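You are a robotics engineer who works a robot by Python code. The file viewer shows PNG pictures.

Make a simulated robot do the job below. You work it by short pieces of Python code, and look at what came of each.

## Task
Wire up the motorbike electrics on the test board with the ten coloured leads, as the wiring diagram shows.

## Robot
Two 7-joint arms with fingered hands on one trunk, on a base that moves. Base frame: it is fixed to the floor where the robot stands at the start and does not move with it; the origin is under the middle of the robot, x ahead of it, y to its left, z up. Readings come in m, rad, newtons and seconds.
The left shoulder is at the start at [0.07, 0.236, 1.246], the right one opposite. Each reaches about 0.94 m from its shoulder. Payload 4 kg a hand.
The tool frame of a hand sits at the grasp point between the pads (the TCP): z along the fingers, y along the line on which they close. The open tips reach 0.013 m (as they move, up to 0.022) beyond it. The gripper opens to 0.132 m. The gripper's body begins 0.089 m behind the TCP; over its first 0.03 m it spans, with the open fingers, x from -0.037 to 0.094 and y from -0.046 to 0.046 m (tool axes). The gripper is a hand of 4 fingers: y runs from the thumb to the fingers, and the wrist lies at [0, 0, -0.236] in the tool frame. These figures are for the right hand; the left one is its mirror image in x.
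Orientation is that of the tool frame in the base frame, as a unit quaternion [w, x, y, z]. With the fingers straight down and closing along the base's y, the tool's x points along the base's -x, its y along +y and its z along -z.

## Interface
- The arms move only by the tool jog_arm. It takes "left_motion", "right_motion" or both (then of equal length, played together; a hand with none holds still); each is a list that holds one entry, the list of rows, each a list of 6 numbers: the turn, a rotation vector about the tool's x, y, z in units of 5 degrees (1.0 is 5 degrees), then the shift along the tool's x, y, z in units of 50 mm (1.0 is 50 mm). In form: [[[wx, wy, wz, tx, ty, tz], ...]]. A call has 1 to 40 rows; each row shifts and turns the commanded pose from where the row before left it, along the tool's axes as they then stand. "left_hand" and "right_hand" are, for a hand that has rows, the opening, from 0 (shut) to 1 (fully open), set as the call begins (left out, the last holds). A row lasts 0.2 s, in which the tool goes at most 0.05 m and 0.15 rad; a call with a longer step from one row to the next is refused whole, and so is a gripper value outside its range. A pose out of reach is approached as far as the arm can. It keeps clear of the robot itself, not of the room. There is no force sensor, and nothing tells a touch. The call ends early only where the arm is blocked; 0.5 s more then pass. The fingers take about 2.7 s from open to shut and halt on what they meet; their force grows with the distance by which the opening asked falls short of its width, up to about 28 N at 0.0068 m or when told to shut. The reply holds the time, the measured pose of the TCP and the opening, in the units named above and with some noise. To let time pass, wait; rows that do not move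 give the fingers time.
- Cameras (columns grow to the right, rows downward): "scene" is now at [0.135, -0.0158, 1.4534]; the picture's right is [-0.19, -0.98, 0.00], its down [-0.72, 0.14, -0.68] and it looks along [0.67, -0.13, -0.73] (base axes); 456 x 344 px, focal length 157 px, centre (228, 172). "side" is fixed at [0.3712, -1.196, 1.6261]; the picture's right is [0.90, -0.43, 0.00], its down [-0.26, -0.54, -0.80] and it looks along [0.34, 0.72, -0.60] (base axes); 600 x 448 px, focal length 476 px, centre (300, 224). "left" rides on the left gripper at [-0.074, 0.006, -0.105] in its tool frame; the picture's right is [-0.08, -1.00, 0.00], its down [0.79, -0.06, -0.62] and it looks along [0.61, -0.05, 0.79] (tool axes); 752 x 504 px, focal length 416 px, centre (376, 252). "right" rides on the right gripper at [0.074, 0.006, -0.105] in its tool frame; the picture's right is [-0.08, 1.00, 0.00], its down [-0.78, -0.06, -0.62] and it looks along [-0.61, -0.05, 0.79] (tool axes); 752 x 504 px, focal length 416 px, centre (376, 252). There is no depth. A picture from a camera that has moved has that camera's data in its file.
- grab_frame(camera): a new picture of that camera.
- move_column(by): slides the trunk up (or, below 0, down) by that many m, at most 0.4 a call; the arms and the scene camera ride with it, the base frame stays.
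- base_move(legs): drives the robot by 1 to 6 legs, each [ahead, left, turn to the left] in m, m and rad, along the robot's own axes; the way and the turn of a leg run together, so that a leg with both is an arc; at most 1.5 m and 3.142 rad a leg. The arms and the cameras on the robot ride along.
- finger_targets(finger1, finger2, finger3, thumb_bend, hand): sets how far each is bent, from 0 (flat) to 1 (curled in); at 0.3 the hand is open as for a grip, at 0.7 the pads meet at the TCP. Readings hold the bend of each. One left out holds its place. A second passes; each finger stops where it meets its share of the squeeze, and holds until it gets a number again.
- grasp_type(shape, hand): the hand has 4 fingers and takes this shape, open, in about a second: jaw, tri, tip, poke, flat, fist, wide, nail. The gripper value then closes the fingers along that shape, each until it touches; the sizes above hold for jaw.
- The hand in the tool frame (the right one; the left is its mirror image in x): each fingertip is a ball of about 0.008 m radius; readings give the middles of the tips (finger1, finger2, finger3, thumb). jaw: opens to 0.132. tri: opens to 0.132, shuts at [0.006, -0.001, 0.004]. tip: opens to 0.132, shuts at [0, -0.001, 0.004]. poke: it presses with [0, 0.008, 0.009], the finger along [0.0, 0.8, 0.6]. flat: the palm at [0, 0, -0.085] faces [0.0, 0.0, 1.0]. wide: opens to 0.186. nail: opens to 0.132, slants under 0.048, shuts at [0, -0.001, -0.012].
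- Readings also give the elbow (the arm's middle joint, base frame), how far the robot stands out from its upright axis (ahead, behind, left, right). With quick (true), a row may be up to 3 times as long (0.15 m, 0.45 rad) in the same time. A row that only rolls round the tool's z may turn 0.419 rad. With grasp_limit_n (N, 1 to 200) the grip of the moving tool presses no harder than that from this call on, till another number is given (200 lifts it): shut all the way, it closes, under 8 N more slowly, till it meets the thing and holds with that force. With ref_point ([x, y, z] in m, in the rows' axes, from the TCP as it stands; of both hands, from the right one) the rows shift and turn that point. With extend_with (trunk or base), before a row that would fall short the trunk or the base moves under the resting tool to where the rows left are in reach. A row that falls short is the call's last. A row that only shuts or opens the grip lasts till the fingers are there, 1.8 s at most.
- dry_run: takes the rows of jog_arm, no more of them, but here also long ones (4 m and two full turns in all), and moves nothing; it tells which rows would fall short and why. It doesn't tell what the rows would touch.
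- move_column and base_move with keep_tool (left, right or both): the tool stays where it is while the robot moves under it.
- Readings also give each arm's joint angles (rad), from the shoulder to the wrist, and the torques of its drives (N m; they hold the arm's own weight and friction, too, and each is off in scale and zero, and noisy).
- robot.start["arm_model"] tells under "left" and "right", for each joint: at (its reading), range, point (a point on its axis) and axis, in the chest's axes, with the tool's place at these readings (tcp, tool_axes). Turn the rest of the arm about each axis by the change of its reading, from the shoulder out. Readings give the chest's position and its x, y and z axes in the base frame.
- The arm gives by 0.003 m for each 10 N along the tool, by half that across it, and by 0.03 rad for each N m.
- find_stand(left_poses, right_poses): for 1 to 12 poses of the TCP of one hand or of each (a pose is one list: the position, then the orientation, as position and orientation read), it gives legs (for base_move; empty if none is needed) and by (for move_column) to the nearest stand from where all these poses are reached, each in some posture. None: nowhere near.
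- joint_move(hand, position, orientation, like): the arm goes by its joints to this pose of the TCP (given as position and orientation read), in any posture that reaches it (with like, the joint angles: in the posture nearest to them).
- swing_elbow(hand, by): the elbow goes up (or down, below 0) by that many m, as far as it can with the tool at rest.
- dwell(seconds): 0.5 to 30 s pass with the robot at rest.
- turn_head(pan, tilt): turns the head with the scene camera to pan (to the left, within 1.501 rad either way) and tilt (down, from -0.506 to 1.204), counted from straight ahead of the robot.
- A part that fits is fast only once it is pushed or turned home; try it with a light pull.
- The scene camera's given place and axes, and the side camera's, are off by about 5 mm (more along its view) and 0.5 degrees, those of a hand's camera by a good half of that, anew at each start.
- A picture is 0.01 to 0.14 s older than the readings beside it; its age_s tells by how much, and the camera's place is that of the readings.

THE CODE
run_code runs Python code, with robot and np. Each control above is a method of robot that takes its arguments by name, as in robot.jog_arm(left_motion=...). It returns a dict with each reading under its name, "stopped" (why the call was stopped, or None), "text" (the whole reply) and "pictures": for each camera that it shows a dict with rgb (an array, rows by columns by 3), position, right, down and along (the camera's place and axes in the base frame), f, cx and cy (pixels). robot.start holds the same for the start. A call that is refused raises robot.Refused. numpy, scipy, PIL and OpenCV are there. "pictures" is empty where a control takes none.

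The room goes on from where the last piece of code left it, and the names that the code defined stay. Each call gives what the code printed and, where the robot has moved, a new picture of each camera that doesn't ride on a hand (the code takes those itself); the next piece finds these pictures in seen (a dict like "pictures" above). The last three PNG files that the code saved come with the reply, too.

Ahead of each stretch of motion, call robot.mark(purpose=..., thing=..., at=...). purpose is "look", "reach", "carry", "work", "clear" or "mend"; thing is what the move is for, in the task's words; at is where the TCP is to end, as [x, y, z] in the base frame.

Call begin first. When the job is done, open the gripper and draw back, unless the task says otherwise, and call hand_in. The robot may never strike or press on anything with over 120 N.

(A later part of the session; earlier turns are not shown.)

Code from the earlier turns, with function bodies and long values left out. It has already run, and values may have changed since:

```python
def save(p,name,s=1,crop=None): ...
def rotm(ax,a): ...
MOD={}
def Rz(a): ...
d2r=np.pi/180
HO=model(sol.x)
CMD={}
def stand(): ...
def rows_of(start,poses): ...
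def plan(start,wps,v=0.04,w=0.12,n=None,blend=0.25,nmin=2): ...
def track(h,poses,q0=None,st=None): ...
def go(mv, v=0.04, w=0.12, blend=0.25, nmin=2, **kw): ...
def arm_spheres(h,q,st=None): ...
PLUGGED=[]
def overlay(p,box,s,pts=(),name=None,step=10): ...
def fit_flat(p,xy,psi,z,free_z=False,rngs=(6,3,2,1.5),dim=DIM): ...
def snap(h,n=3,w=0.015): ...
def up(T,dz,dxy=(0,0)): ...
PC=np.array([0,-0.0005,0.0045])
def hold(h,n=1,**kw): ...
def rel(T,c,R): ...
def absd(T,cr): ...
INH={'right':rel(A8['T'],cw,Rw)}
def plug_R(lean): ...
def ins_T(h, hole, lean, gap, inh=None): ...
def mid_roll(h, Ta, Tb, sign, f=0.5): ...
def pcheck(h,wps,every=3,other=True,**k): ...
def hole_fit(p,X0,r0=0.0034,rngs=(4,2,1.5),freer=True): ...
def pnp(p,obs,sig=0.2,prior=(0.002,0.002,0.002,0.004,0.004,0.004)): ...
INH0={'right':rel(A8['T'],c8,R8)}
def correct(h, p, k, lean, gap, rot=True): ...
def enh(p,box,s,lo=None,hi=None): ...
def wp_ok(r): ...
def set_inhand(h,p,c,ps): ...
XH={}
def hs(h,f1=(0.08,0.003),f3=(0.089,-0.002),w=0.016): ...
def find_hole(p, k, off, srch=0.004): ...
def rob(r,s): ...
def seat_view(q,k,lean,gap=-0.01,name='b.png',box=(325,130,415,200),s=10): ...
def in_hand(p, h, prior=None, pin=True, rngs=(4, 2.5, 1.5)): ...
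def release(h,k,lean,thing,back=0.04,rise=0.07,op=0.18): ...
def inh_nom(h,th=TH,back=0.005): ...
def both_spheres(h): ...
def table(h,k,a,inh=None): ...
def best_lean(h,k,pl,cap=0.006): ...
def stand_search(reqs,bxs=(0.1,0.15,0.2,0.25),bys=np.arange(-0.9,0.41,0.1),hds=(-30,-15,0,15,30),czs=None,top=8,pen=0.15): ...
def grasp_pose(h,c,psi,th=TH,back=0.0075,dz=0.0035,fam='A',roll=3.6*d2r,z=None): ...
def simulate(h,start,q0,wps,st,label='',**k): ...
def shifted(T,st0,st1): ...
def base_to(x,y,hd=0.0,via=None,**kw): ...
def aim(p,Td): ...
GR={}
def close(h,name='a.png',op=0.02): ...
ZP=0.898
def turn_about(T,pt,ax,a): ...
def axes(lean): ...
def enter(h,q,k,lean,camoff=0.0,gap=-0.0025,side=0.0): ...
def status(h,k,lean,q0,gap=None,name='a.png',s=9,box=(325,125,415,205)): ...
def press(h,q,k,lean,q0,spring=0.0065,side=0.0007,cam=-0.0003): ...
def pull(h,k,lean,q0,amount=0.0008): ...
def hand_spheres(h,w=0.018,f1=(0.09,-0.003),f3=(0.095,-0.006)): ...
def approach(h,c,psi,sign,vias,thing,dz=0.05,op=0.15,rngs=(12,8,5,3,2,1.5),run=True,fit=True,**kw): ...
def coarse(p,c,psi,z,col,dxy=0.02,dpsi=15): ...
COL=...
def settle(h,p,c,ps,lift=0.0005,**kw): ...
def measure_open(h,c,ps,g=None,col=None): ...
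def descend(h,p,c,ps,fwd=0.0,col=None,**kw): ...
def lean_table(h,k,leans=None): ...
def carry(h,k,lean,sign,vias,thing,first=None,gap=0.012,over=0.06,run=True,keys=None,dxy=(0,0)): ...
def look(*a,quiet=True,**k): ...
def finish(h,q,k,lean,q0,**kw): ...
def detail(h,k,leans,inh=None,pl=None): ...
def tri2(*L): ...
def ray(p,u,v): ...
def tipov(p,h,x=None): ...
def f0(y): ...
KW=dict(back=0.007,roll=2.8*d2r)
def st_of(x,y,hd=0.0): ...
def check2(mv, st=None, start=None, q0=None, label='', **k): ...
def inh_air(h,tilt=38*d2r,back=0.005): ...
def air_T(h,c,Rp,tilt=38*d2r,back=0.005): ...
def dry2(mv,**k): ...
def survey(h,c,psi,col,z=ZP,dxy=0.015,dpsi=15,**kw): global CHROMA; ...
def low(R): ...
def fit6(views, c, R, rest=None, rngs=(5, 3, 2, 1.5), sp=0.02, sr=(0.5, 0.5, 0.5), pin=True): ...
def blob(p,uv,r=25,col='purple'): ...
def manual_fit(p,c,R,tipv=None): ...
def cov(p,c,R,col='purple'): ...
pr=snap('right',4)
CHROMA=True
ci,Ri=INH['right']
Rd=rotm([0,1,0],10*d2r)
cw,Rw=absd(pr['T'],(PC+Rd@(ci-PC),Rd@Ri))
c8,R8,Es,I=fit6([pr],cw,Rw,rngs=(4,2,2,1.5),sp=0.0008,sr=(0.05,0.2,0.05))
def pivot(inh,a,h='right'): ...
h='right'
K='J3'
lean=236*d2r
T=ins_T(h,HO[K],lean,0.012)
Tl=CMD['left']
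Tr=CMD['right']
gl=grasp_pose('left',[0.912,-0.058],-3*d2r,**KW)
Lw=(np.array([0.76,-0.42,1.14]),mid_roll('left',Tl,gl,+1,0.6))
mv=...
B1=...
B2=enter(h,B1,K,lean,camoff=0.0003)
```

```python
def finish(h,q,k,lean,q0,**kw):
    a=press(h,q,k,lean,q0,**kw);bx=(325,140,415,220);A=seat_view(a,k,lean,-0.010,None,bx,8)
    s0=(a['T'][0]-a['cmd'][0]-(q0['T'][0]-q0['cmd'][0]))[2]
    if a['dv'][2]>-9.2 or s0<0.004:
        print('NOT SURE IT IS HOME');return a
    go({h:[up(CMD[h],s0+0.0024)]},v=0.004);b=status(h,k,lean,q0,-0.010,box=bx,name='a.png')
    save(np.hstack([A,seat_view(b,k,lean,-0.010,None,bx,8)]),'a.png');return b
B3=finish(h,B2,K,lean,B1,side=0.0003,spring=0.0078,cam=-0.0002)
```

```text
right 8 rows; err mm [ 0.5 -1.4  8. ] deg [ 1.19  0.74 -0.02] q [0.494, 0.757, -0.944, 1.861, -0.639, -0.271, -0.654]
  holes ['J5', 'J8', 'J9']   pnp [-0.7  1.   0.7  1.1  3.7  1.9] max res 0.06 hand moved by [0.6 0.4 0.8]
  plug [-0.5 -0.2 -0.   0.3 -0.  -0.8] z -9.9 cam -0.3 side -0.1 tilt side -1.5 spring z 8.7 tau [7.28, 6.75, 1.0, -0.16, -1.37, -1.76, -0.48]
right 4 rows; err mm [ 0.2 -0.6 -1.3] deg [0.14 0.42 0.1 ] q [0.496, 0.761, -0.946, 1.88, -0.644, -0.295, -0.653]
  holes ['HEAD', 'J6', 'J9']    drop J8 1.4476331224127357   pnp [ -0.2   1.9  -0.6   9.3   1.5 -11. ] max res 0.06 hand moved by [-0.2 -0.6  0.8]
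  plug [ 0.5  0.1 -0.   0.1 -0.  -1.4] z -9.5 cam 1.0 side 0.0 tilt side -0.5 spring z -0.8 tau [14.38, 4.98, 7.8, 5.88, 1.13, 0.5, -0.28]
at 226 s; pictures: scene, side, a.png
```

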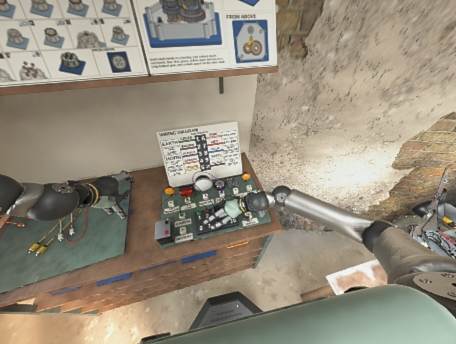

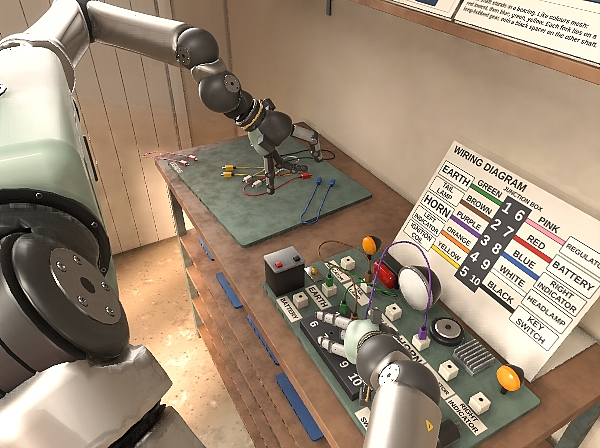

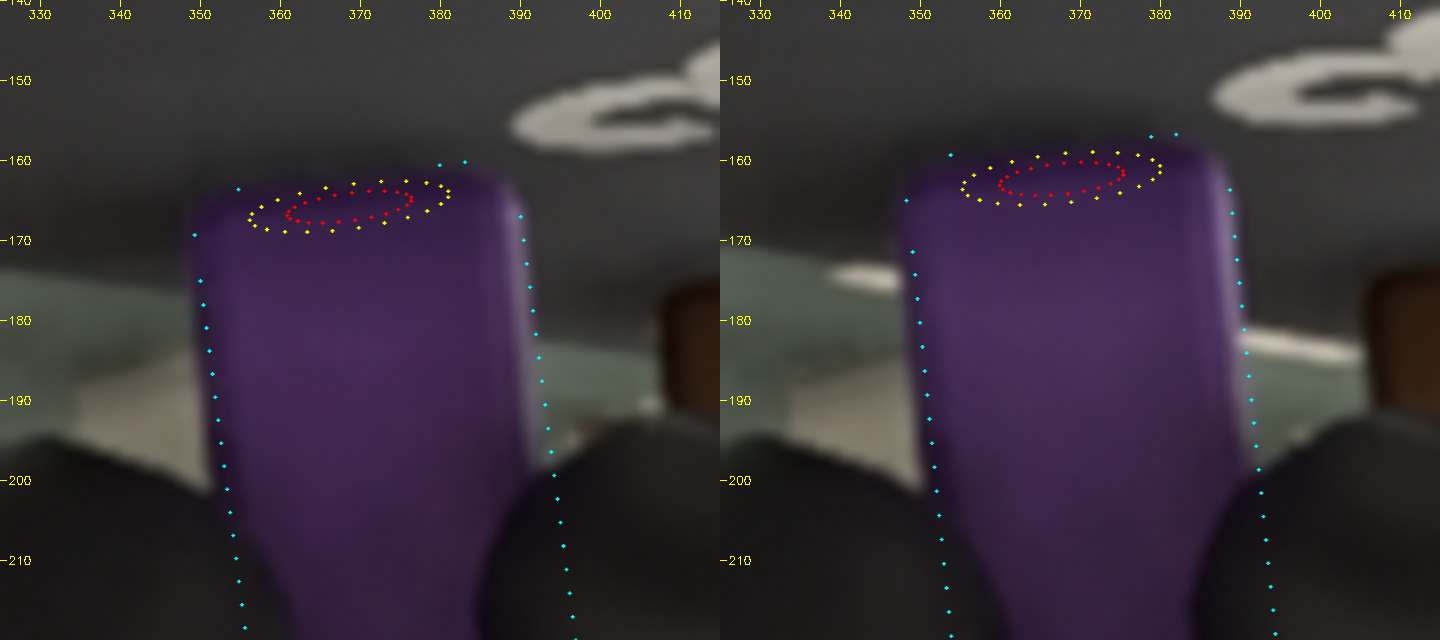

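```python
release('right','J3',lean,'purple lead, plug in hole 3',back=0.055,rise=0.09)
q=snap('right');save(q['rgb'],'a.png')
R2=np.array([0.909,-0.097]);gr=grasp_pose('right',R2,-3*d2r,**KW)
stand_search([('right',gr),('right',ins_T('right',HO['BATT'],262*d2r,0,inh_nom('right'))),('right',ins_T('right',HO['J7'],225*d2r,0,inh_nom('right'))),('right',grasp_pose('right',[0.72,-0.19],85*d2r,**KW))],bxs=(0.15,0.2,0.23),bys=np.arange(-0.4,0.11,0.05),hds=(-15,0,15),pen=0.02)
```

```text
right 6 rows; err mm [-0.7 -2.1  0.8] deg [ 0.04 -0.34 -0.01] q [0.527, 0.983, -0.829, 2.171, -0.764, -0.271, -0.417]
[ 0.19 -0.1   0.    1.37] [0.51 0.48 0.56 0.51] [ 1.2  0.1 -1.8  1.2 -0.6 -1.  -2.4] [ 1.5  1.1 -2.1  1.  -1.   1.  -1.5]
[ 0.14 -0.2  15.    1.37] [0.55 0.41 0.43 0.54] [ 1.2  0.1 -1.7  1.  -0.6 -1.  -2.4] [ 0.4  1.4 -0.8  1.3 -1.1  0.7 -1.3]
[ 0.22 -0.05  0.    1.37] [0.6  0.39 0.58 0.52] [ 1.2  0.3 -1.9  1.4 -0.5 -1.  -2.4] [ 1.5  1.1 -2.2  0.9 -1.1  1.1 -1.6]
[ 0.15 -0.25 15.    1.37] [0.39 0.47 0.43 0.54] [ 1.1 -0.  -1.7  0.8 -0.6 -0.9 -2.4] [ 0.3  1.4 -0.6  1.5 -1.   0.6 -1.2]
[ 0.19 -0.15  0.    1.37] [0.38 0.43 0.61 0.51] [ 1.2 -0.  -1.8  1.  -0.6 -1.  -2.4] [ 1.3  1.2 -1.8  1.2 -1.   0.8 -1.4]
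[ 0.14 -0.1   0.    1.37] [0.41 0.37 0.64 0.49] [ 1.2  0.  -1.9  0.9 -0.5 -0.8 -2.5] [ 1.4  0.9 -2.2  0.7 -0.9  1.1 -1.4]
[ 0.22 -0.05 15.    1.37] [0.63 0.5  0.37 0.61] [ 1.1  0.6 -1.8  1.6 -0.5 -1.2 -2.4] [-0.7  1.7 -0.4  1.2 -0.4  1.1 -1.2]
[ 0.22 -0.1   0.    1.37] [0.56 0.36 0.59 0.52] [ 1.2  0.2 -1.8  1.3 -0.6 -1.1 -2.4] [ 1.3  1.2 -1.9  1.1 -1.1  0.8 -1.5]
at 229 s; pictures: scene, side, a.png
```

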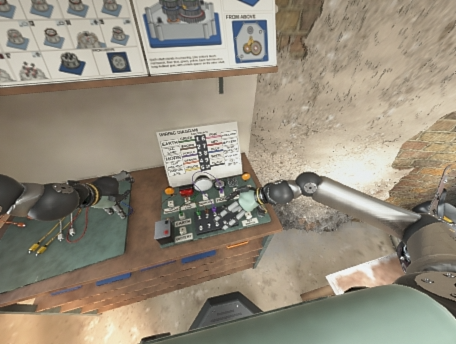

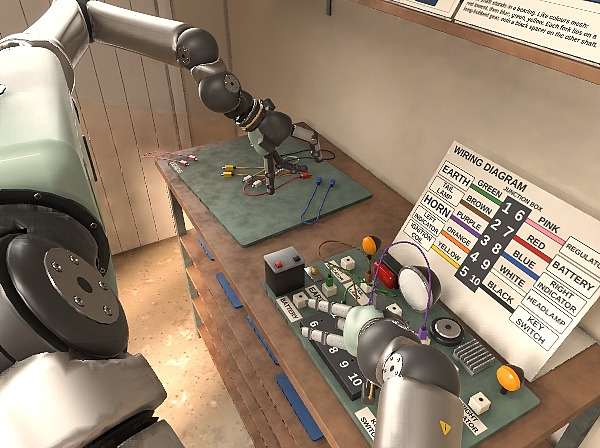

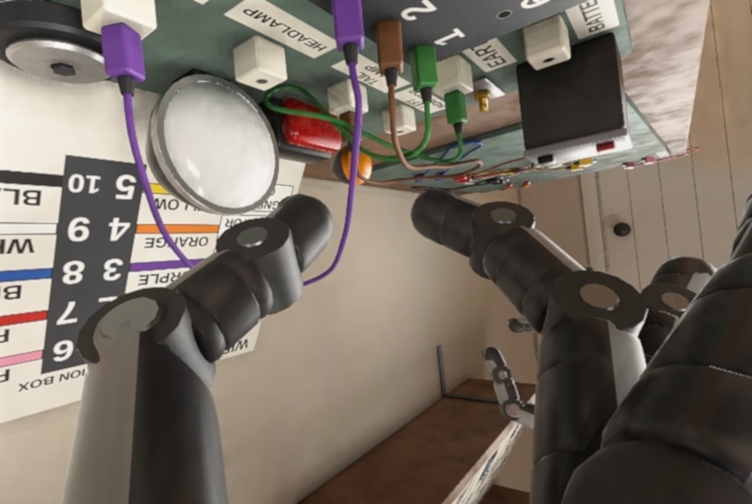

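```python
s0=stand();s1=st_of(0.20,-0.15);Tr=CMD['right'];pre=up(gr,0.055)
Rr=(np.array([0.665,-0.80,1.11]),mid_roll('right',Tr,pre,+1,0.3))
Tl=CMD['left'];Lw=(np.array([0.72,-0.36,1.16]),Tl[1])
mv={'right':[Rr]};q1=check2(mv)
st1={'right':shifted(Rr,s0,s1),'left':shifted(Tl,s0,s1)};print(st1['right'][0],st1['left'][0])
wp=[(np.array([0.80,-0.16,1.07]),mid_roll('right',Tr,pre,+1,0.75)),pre]
q2=check2({'right':wp},s1,st1,q1);q3=check2({'right':[gr]},s1,{'right':pre},q2)
```

```text
right 10 rows err 0.0067 margin 0.02 room 0.097 rJ3 @1 end 0.169 jbox q [ 0.42  0.79 -0.33  2.49 -1.45 -0.55  1.19]
   arm-arm 0.251 @5 end 0.258
[ 0.6461 -0.2579  1.11  ] [0.7384 0.1227 1.14  ]
 right 22 rows err 0.0043 margin 0.02 room 0.057 mat @20 end 0.048 mat q [ 0.77  0.06 -1.25  1.27  0.29 -1.24  2.54]
   arm-arm 0.139 @21 end 0.139
 right 2 rows err 0.0000 margin 0.41 room 0.020 mat @0 end -0.007 mat q [ 0.71  0.01 -1.26  1.11  0.38 -1.1   2.5 ]
   arm-arm 0.147 @0 end 0.158
at 229 s; pictures: none, as the robot has not moved
```

```python
Rr=(np.array([0.695,-0.84,1.13]),mid_roll('right',Tr,pre,+1,0.15))
mv={'right':[Rr]};q1=check2(mv);S=arm_spheres('right',q1['right']);print('max x below 1.14',(S[:,0]+S[:,3])[S[:,2]-S[:,3]<1.14].max())
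if dry2(mv):
    robot.mark(purpose='reach',thing='red lead, plug for the battery',at=[float(x) for x in gr[0]])
    go(mv,w=0.14,right_hand=0.15);r=base_to(0.20,-0.15,0.0)
    wp=[(np.array([0.81,-0.19,1.07]),mid_roll('right',Tr,pre,+1,0.7)),pre];check2({'right':wp})
    if dry2({'right':wp+[gr]}):
        go({'right':wp},w=0.14);A1,c,ps=survey('right',R2,-3*d2r,'red')
```

```text
right 6 rows err 0.0000 margin 0.14 room 0.118 rJ3 @1 end 0.185 key q [ 0.69  1.25 -0.7   2.37 -0.9  -0.17  0.47]
   arm-arm 0.277 @1 end 0.295
max x below 1.14 0.714822600240976
6 rows: every row is in reach
right 6 rows; err mm [-1.9  0.1  1.1] deg [-0.15 -0.13 -0.17] q [0.62, 1.25, -0.616, 2.395, -0.927, -0.18, 0.471]
base [0.1946, -0.1509, 0.018] t 234.0
 right 26 rows err 0.0000 margin 0.13 room 0.056 mat @24 end 0.048 mat q [ 0.76  0.06 -1.23  1.26  0.33 -1.23  2.5 ]
   arm-arm 0.146 @25 end 0.146
27 rows: every row is in reach
right 26 rows; err mm [2.3 1.7 0.7] deg [-0.   -0.17  0.05] q [0.794, 0.093, -1.258, 1.286, 0.232, -1.243, 2.621]
  plug [ 0.9102 -0.0983  0.898 ] -3.1 rms 0.28 score 28.4 [140.  40.  34.]
  idle tip at [ 0.8711 -0.1981  0.8986]
at 240 s; pictures: scene, side, a.png
```

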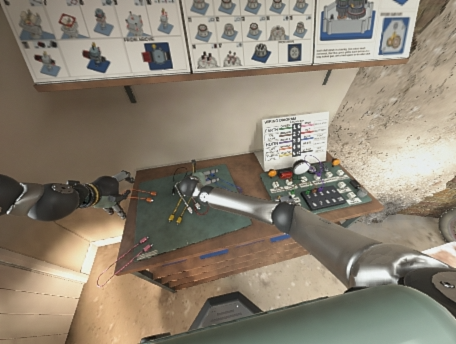

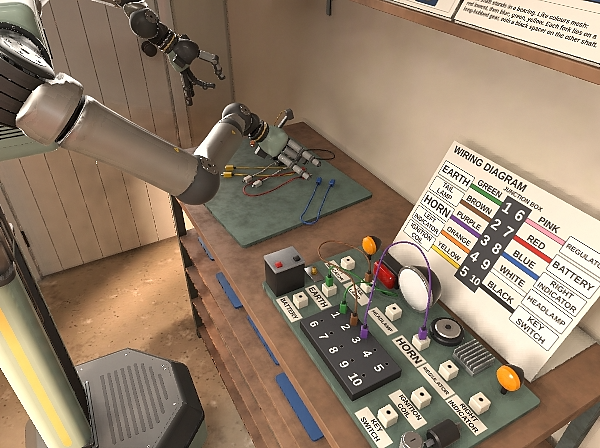

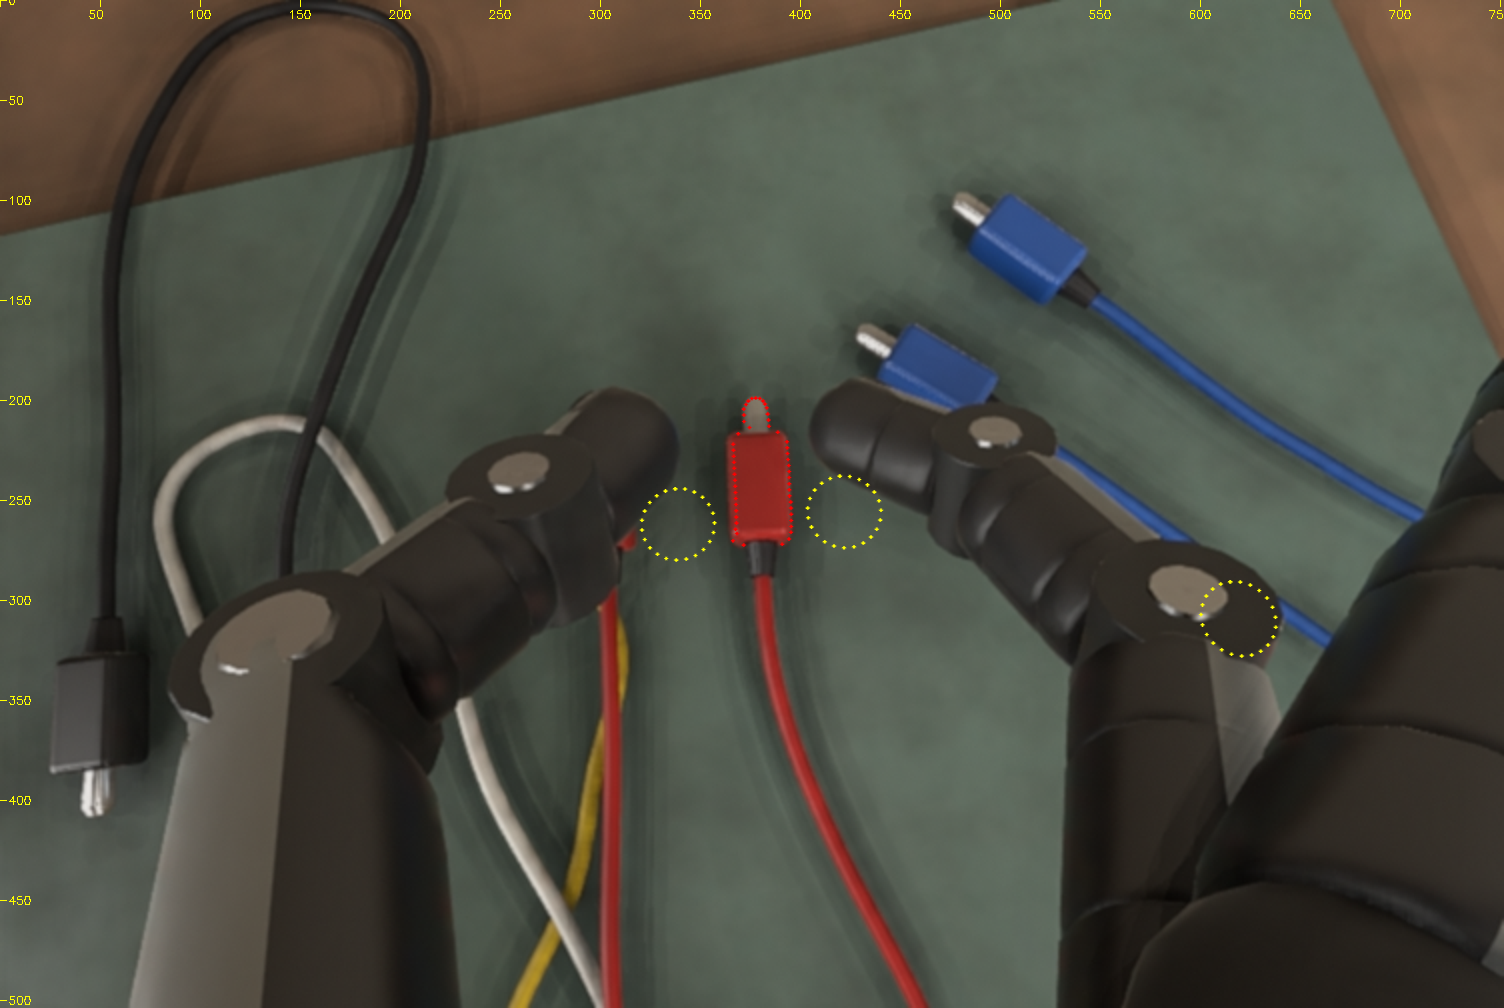

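```python
h='right';c=c+[0,0.0003,0]
A7,d=descend(h,A1,c,ps,col=COL['red'],back=0.007,roll=4.2*d2r)
if -8.3<d[0]<-4.8 and abs(d[1])<2 and d[2]<4.8:q=close(h)
```

```text
right 6 rows; err mm [1.7 0.8 2.3] deg [-0.16 -0.09 -0.36] q [0.754, 0.038, -1.306, 1.126, 0.316, -1.141, 2.59]
  at [-0.5 -0.7  1.5] tau [16.63, -5.46, 4.47, 4.36, 0.47, -0.09, -0.13]
  open fit [ 0.9058 -0.0984  0.898 ] -3.9 0.29 size z 0.9039
  pinch in plug frame mm [-3.2 -0.1  4.8] yaw 0.5
at 242 s; pictures: scene, side, b.png
```

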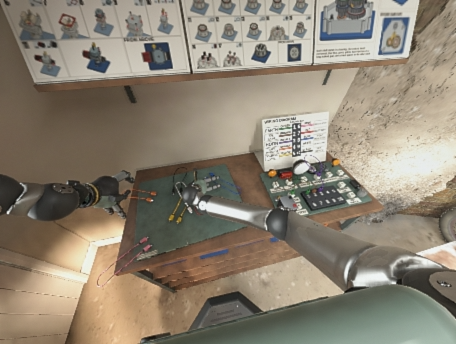

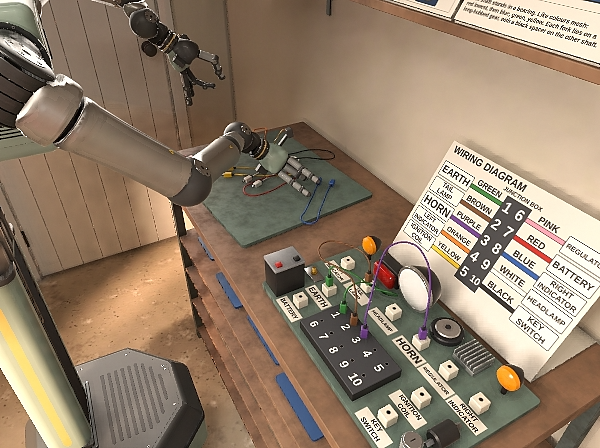

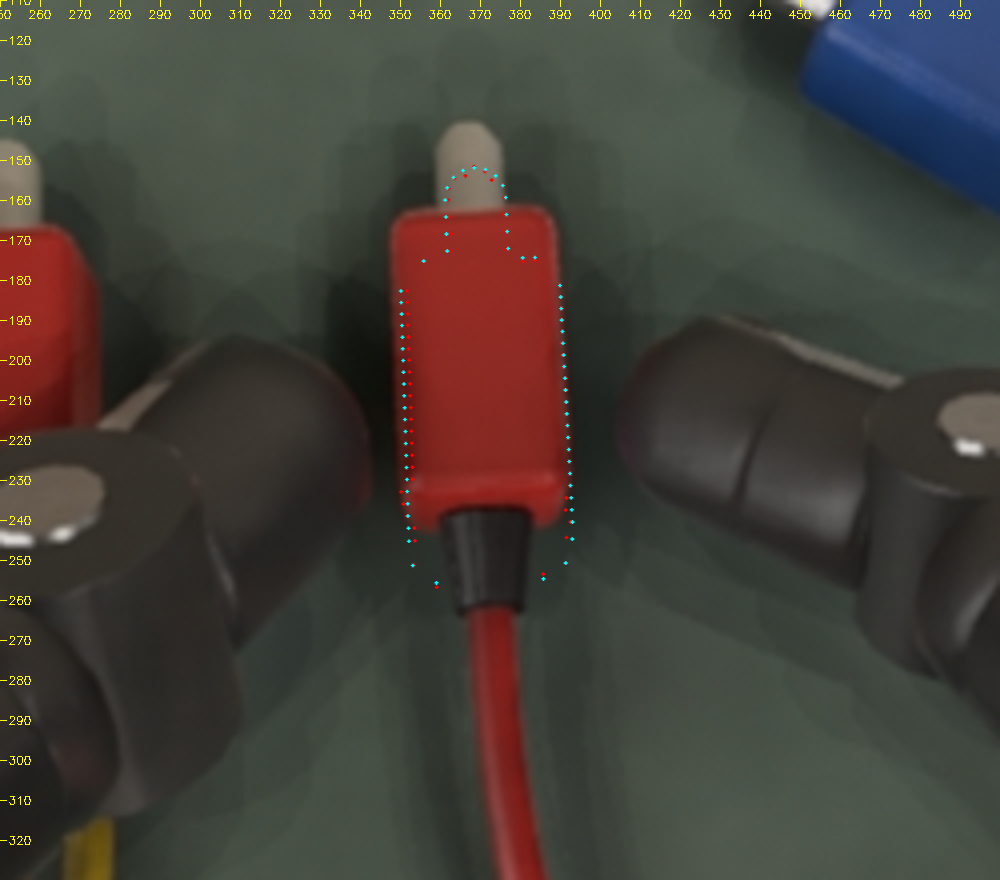

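```python
def refit_open(h,q,c,ps):
    global CHROMA
    ch=CHROMA;CHROMA=False
    c1,ps1,E=fit_flat(q,c[:2],ps,ZP,rngs=(6,4,2,1.5));E=set_inhand(h,q,c1,ps1);CHROMA=ch;XH.pop(h,None);c0,R0_=INH0[h];d=R0_.T@(PC-c0)*1000
    print('  pinch in plug frame mm',np.round(d,1));GR[h]=(q,E)
    overlay(q,(250,110,500,330),4,[(E['e'],(255,0,0)),(E['uv'],(0,255,255))],'b.png');return d
d=refit_open(h,A7,c,ps)
```

```text
open fit [ 0.9101 -0.0988  0.898 ] -3.4 0.23 size z 0.8972
  pinch in plug frame mm [-7.6 -0.   5.1]
at 242 s; pictures: b.png
```

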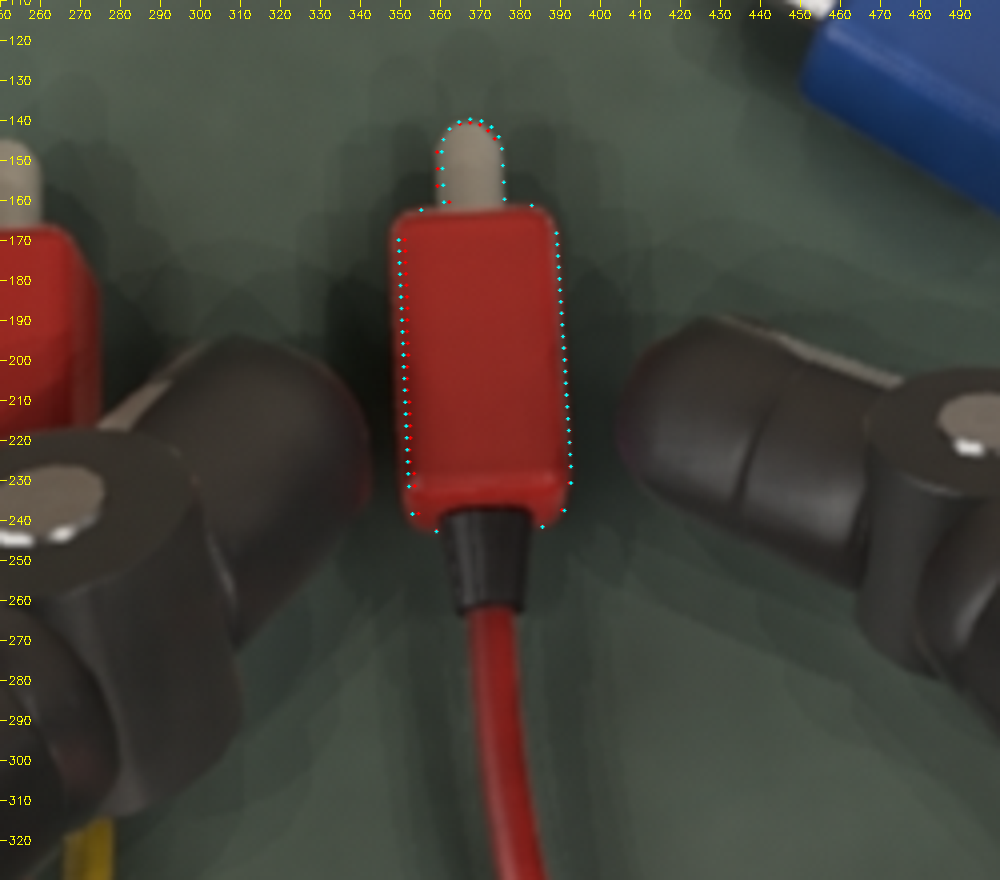

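```python
T=CMD[h];dv=np.array([np.cos(ps),np.sin(ps),0]);th_=T[0]+T[1]@[0,-0.019,0.004]
for s_ in(1,-1):
    Rd=rotm(dv,s_*1.2*d2r)
    if (Rd@T[1]-T[1])[2,1]<0:break
go({h:[(th_+Rd@(T[0]-th_)+0.0008*dv+[0,0,-0.0004],Rd@T[1])]},v=0.004,nmin=1)
A7=snap(h);d=refit_open(h,A7,c,ps)
if d[2]<4.85:q=close(h)
```

```text
right 1 rows; err mm [0.8 1.5 1.5] deg [-0.22 -0.05 -0.08] q [0.747, 0.044, -1.295, 1.131, 0.318, -1.124, 2.594]
  open fit [ 0.9093 -0.0978  0.898 ] -3.2 0.41 size z 0.9034
  pinch in plug frame mm [-6.8 -0.4  3.4]
  closed: open 0.0102 [-1.1 -0.1 -0.  -0.8  0.   3.5] rms 0.24 bias 0.80
at 244 s; pictures: scene, side, b.png, a.png
```

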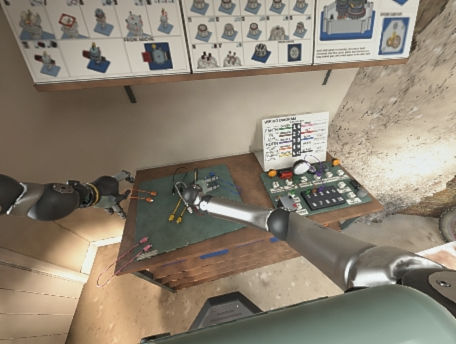

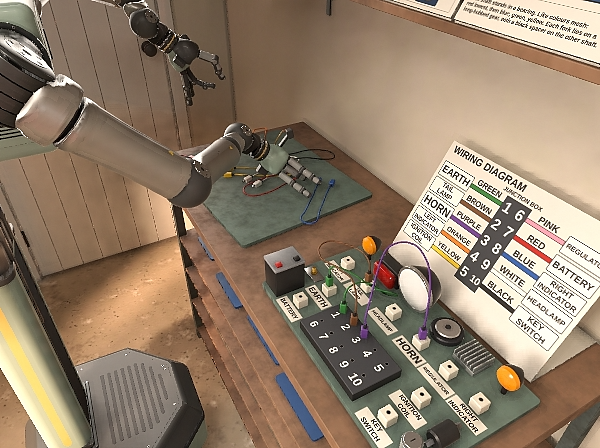

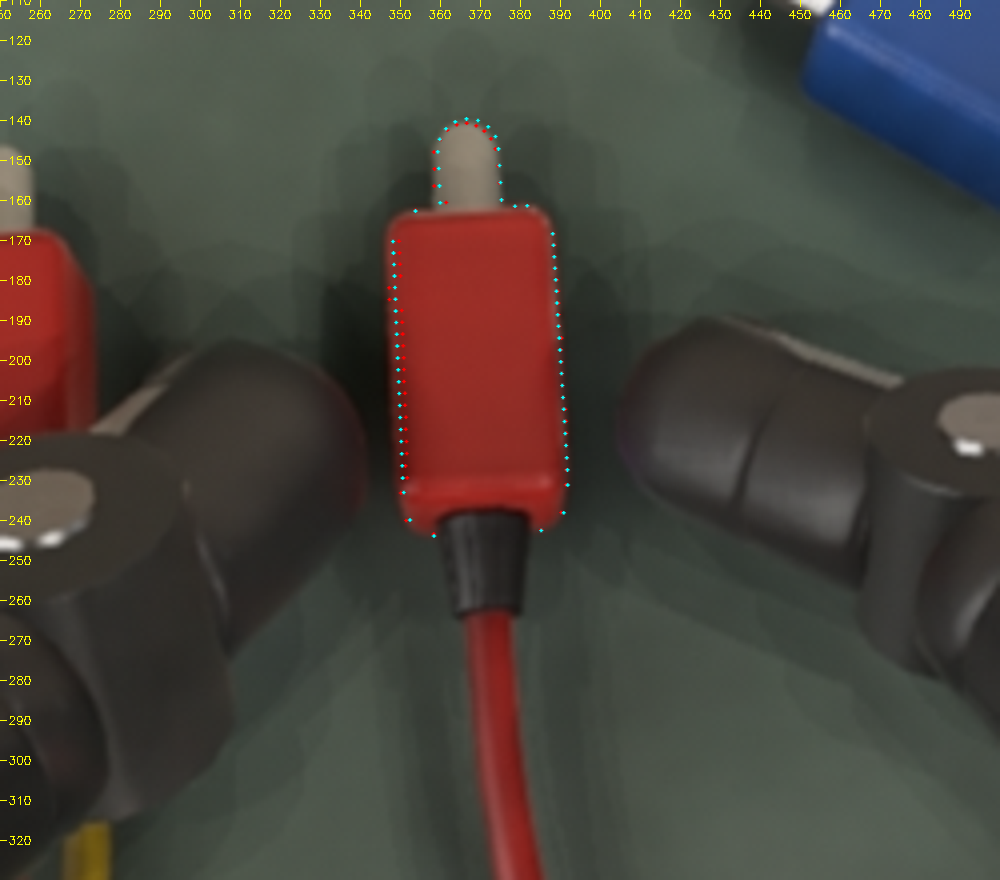

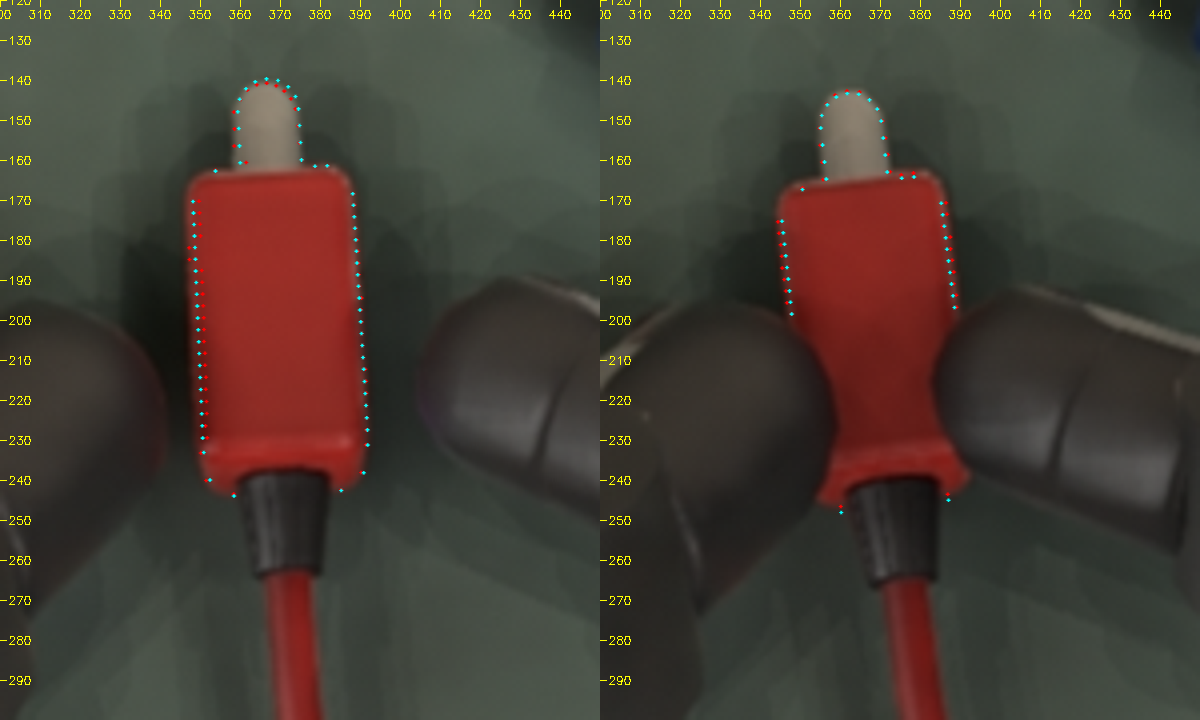

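```python
K='BATT';lean=262*d2r;detail(h,K,[250,262,275],INH[h])
vias=[((0.78,-0.14,1.13),0.15),((0.63,-0.26,1.22),0.45),((0.64,-0.46,1.12),0.8)]
carry(h,K,lean,-1,vias,'red lead, plug to the battery socket',first=0.04,over=0.07,run=False)
```

```text
r BATT 250 (np.float64(0.0169), 'battery') {} later: {}
r BATT 262 (np.float64(0.028), 'battery') {} later: {}
r BATT 275 (np.float64(0.0282), 'sEARTH') {} later: {}
right 36 rows; min room (np.float64(-0.0248), 'battery') at row 32 end (np.float64(0.0054), 'jbox') min other arm 0.156 ik err 0.1751 margin 0.02 q end [ 0.85  0.62  1.39  0.05 -1.45 -1.99 -2.49]
right 37 rows: right hand would fall short: row 13, 14, 15, 17, 18, 19, 20, 21, 22, 23, 24, 25, 26, 27, 28, 29, 30, 31, 32, 33, 34 (row 13: the arm would meet the robot's body; short by 0.01 m and 0.052 rad; another posture of the arm reaches the last pose; with extend_with the robot looks for a place from which the rows are in reach)
at 244 s; pictures: scene, side
```

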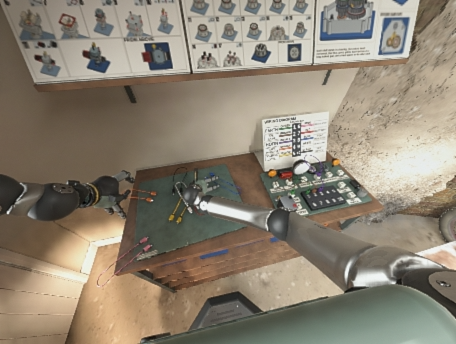

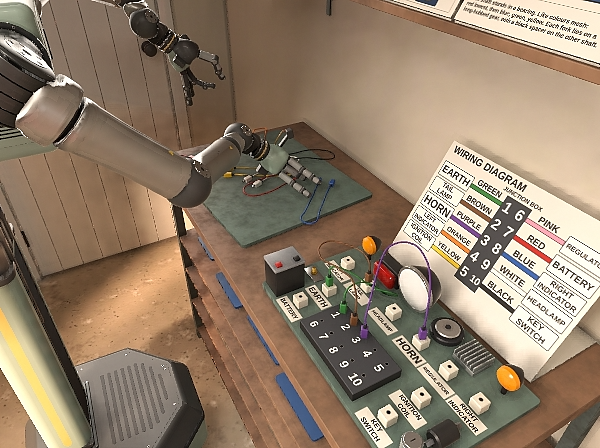

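```python
for vias in([((0.80,-0.14,1.10),0.3),((0.70,-0.24,1.20),0.6),((0.66,-0.45,1.12),0.88)],[((0.80,-0.14,1.08),0.35),((0.66,-0.22,1.18),0.75),((0.65,-0.45,1.11),0.95)],[((0.80,-0.12,1.10),0.4),((0.66,-0.18,1.24),0.8),((0.65,-0.45,1.12),0.97)]):
    carry(h,K,lean,-1,vias,'',first=0.04,over=0.07,run=False)
```

```text
right 36 rows; min room (np.float64(-0.0241), 'battery') at row 33 end (np.float64(0.0054), 'jbox') min other arm 0.158 ik err 0.1955 margin 0.02 q end [ 0.85  0.62  1.39  0.05 -1.45 -1.99 -2.49]
right 36 rows: right hand would fall short: row 13, 18, 19, 20, 21, 22, 23, 25, 26, 27, 30, 31, 32, 33 (row 13: the arm would meet the robot's body; short by 0.009 m and 0.07 rad; another posture of the arm reaches the last pose; with extend_with the robot looks for a place from which the rows are in reach)
right 38 rows; min room (np.float64(-0.0255), 'battery') at row 35 end (np.float64(0.0054), 'jbox') min other arm 0.158 ik err 0.2393 margin 0.02 q end [ 0.85  0.62  1.39  0.05 -1.45 -1.99 -2.49]
right 38 rows: every row is in reach
right 40 rows; min room (np.float64(-0.0255), 'battery') at row 36 end (np.float64(0.0054), 'jbox') min other arm 0.155 ik err 0.216 margin 0.02 q end [ 0.85  0.62  1.39  0.05 -1.45 -1.99 -2.49]
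right 40 rows: every row is in reach
at 244 s; pictures: scene, side
```

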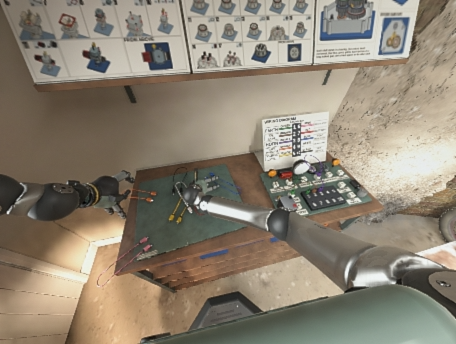

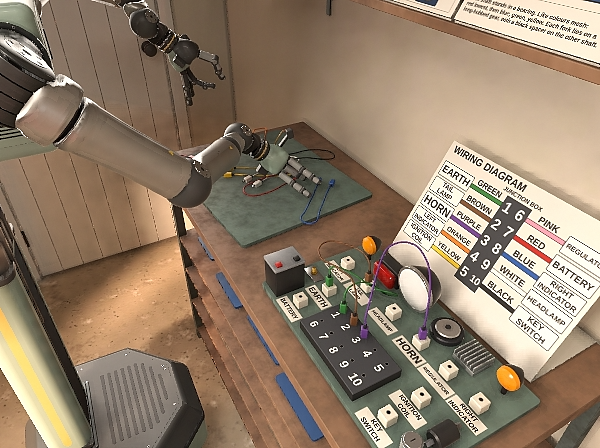

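```python
vias=[((0.80,-0.14,1.08),0.35),((0.67,-0.24,1.18),0.75),((0.655,-0.45,1.11),0.95)]
T=ins_T(h,HO[K],lean,0.012);Ta=CMD[h]
wps=[up(Ta,0.04)]+[(np.array(p,float),mid_roll(h,Ta,T,-1,f)) for p,f in vias]+[(T[0]+[0,0,0.07],T[1]),T]
pl_=plan(Ta,wps,w=0.14);tr=track(h,pl_)
for i in range(0,len(tr),3):print(i,np.round(pl_[i][0],2),np.round(tr[i][0],2),round(tr[i][1],3))
r=robot.dry_run(right_motion=[rows_of(Ta,pl_)]);print(r['text']);print(MOD['right']['rng'])
```

```text
0 [ 0.9  -0.1   0.92] [ 0.73  0.05 -1.25  1.16  0.34 -1.14  2.53] 0.0
3 [ 0.88 -0.11  0.97] [ 0.71  0.18 -1.16  1.47  0.19 -1.23  2.25] 0.0
6 [ 0.85 -0.12  1.01] [ 0.62  0.25 -0.94  1.68 -0.16 -1.28  1.99] 0.0
9 [ 0.82 -0.13  1.05] [ 0.46  0.11 -0.55  1.8  -0.65 -1.4   1.66] 0.0
12 [ 0.8  -0.14  1.08] [ 0.32 -0.24 -0.15  1.92 -0.93 -1.61  1.04] 0.0
15 [ 0.77 -0.17  1.11] [ 0.2  -0.37 -0.11  2.1  -0.33 -1.72 -0.08] 0.0
18 [ 0.74 -0.19  1.13] [ 0.22 -0.32 -0.17  2.21  0.25 -1.89 -0.96] 0.0
21 [ 0.71 -0.21  1.15] [ 0.17 -0.38  0.08  2.3  -0.13 -1.99 -1.35] 0.099
24 [ 0.68 -0.24  1.17] [ 0.08 -0.38  0.13  2.42 -0.13 -1.99 -1.86] 0.13
27 [ 0.66 -0.32  1.15] [ 0.11 -0.38  0.38  2.45 -0.13 -1.99 -2.53] 0.175
30 [ 0.66 -0.42  1.12] [ 0.17 -0.38  0.57  2.35 -0.11 -1.99 -2.98] 0.171
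33 [ 0.67 -0.52  1.06] [ 0.69 -0.38  1.33  1.96 -0.93 -1.99 -2.98] 0.18
36 [ 0.67 -0.57  0.97] [ 0.87  0.63  1.37  0.05 -1.45 -1.99 -2.48] 0.072
every row is in reach
right fingertips at the last pose, as now bent (base frame): [[0.575, -0.578, 0.955], [0.663, -0.563, 0.957], [0.58, -0.544, 0.986], [0.686, -0.566, 0.957]]
[[-1.1519  2.9671]
 [-0.4014  2.5656]
 [-2.5656  2.5656]
 [ 0.0349  2.5133]
 [-1.4661  1.4661]
 [-2.0071  2.0071]
 [-3.002   3.002 ]]
at 244 s; pictures: scene, side
```

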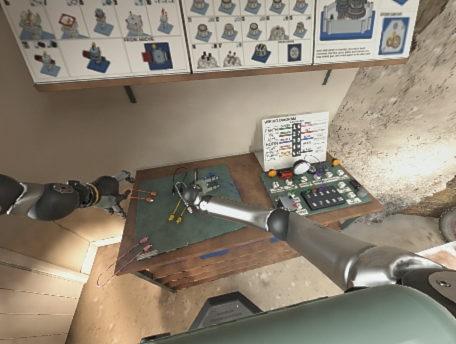

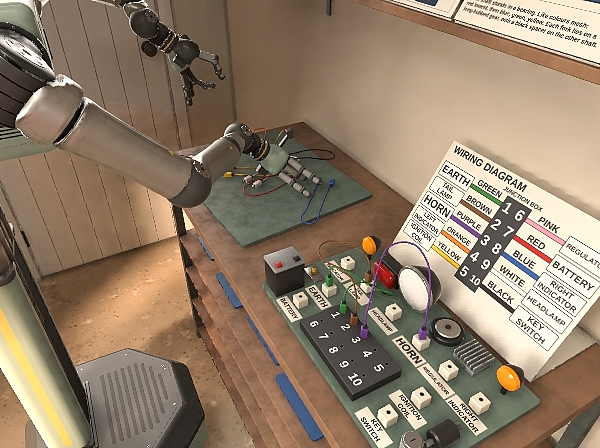

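```python
def mid2(h,Ta,Tb,sign,fd,fr):
    za,zb=Ta[1][:,2],Tb[1][:,2];ax=np.cross(za,zb);an=np.arctan2(np.linalg.norm(ax),za@zb)
    Rs=rotm(ax,an) if an>1e-6 else np.eye(3);D=(Rs@Ta[1]).T@Tb[1];ro=np.arctan2(D[1,0],D[0,0])
    if sign and ro*sign<0:ro+=sign*2*np.pi
    return (rotm(ax,an*fd) if an>1e-6 else np.eye(3))@Ta[1]@Rz(ro*fr)
def path(h,Ta,Tb,sign,vias):
    return [(np.array(v[0],float),mid2(h,Ta,Tb,sign,v[1],v[-1])) for v in vias]
for vias in([((0.81,-0.14,1.08),0.55,0.05),((0.68,-0.22,1.20),1.0,0.3),((0.655,-0.45,1.12),1.0,0.8)],[((0.81,-0.14,1.08),0.6,0.1),((0.66,-0.20,1.22),1.0,0.45),((0.655,-0.45,1.12),1.0,0.9)]):
    wps=[up(Ta,0.04)]+path(h,Ta,T,-1,vias)+[(T[0]+[0,0,0.07],T[1]),T];check2({h:wps});dry2({h:wps+[up(T,-0.028)]})
```

```text
right 39 rows err 0.1850 margin 0.02 room -0.024 battery @35 end 0.005 jbox q [ 0.85  0.62  1.39  0.05 -1.45 -1.99 -2.49]
   arm-arm 0.160 @1 end 0.341
39 rows: right hand would fall short: row 6, 7, 8, 9, 10, 11, 12, 13, 14, 15, 16, 17, 18 (row 6: the arm would meet the robot's body; short by 0.034 m and 0.14 rad; another posture of the arm reaches the last pose; with extend_with the robot looks for a place from which the rows are in reach)
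 right 38 rows err 0.1885 margin 0.02 room -0.021 battery @34 end 0.005 jbox q [ 0.85  0.62  1.39  0.05 -1.45 -1.99 -2.49]
   arm-arm 0.161 @0 end 0.341
39 rows: right hand would fall short: row 7, 8, 9, 10, 11, 12, 13, 14, 15, 16, 17, 18, 19, 20, 21, 22, 23, 24, 25, 26, 27, 28, 29, 30, 31, 32, 33 (row 7: the arm would meet the robot's body; short by 0.029 m and 0.14 rad; another posture of the arm reaches the last pose; with extend_with the robot looks for a place from which the rows are in reach)
at 244 s; pictures: scene, side
```

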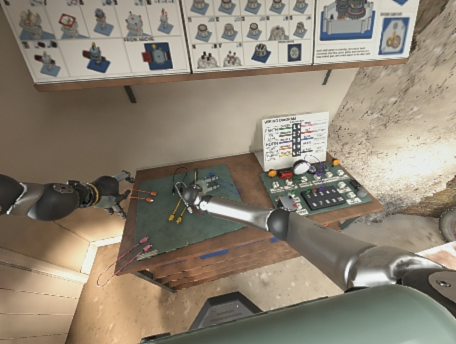

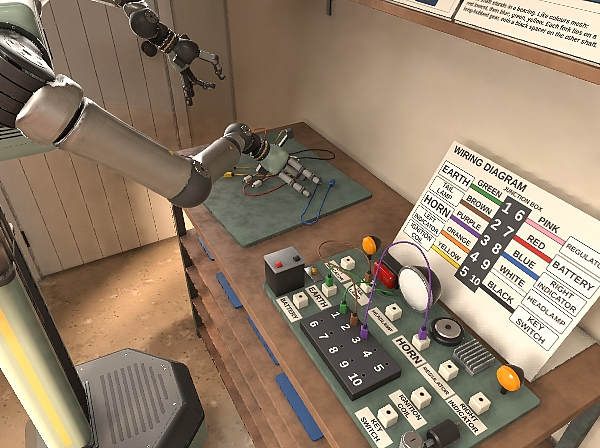

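```python
vias=[((0.80,-0.14,1.08),0.35),((0.67,-0.24,1.18),0.75),((0.655,-0.45,1.11),0.95)]
wps=[up(Ta,0.04)]+path(h,Ta,T,-1,vias)+[(T[0]+[0,0,0.07],T[1]),T]
if dry2({h:wps}):
    robot.mark(purpose='carry',thing='red lead, plug to the battery socket',at=[float(x) for x in T[0]])
    r=go({h:wps},w=0.14)
    if not r['stopped']:B1=look(h,K,srch=0.006)
```

```text
38 rows: every row is in reach
right 38 rows; err mm [ 0.4  0.3 -1.1] deg [-0.22  0.12 -0.01] q [1.059, 1.248, -1.382, 1.272, -1.206, 0.635, -1.424]
  holes
['LIND', 'BATT']
  pnp [ 0.1 -0.5  0.5  0.9 -0.   1.5] max res 0.01 hand moved by [-0.1  0.4 -0.7]
  plug [ 0.   0.  -0.  -0.1 -0.   2.5] 0.34 tip-hole [-0.2  0.6  9.1] toward cam -0.5 side -0.3 tilt [-1.2 -0.2]
at 253 s; pictures: scene, side, a.png
```

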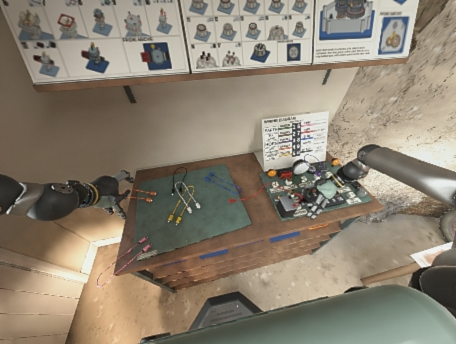

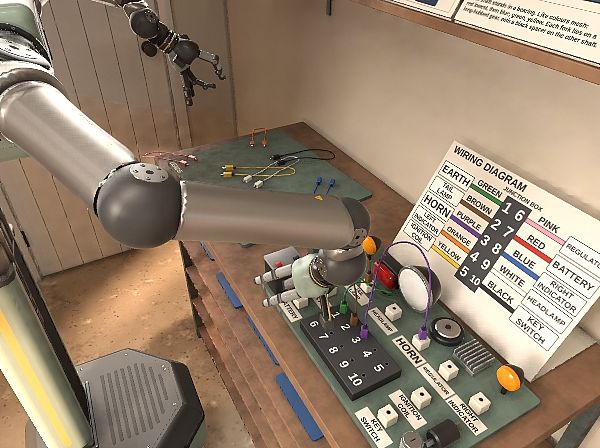

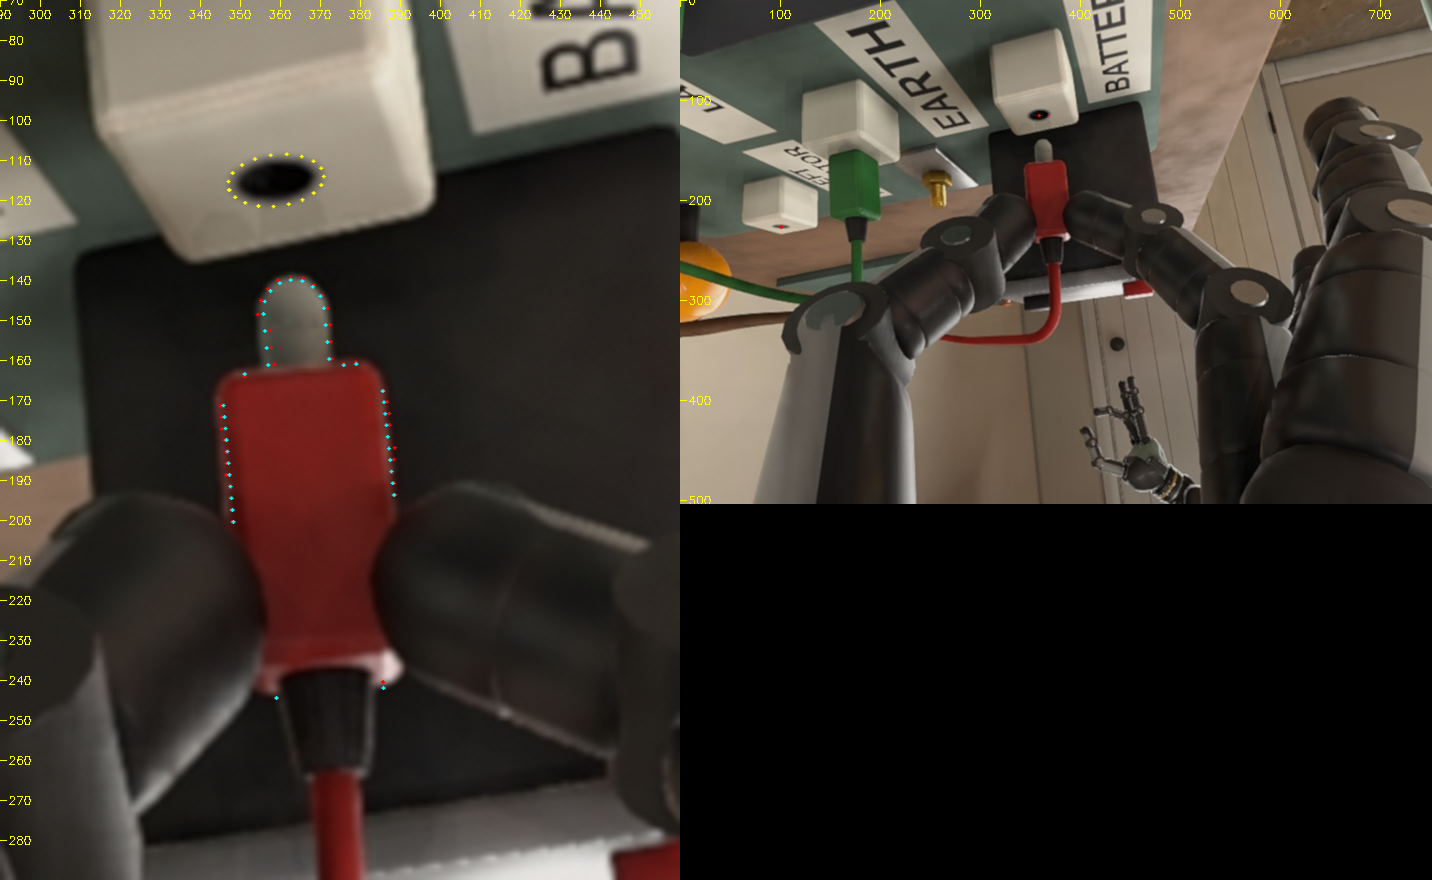

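```python
robot.mark(purpose='work',thing='red lead, plug into the battery socket',at=[float(x) for x in ins_T(h,HO[K],lean,-0.01)[0]])
B2=enter(h,B1,K,lean,camoff=0.0003)
```

```text
right 2 rows; err mm [0.2 1.6 1.6] deg [-0.19  0.03  0.21] q [1.038, 1.244, -1.386, 1.267, -1.175, 0.639, -1.449]
  holes ['LIND']   pnp [-0.4 -1.  -0.3  0.8 -0.5  0.5] max res 0.0 hand moved by [ 0.3 -0.6 -1.1]
  plug [-0.  -0.4  0.  -0.2 -0.   3.9] z -0.2 cam -0.0 side 0.5 tilt side 1.5 spring z 2.2 tau [13.92, 8.38, 7.43, -0.14, -0.13, 0.64, -0.05]
at 254 s; pictures: scene, side, a.png
```

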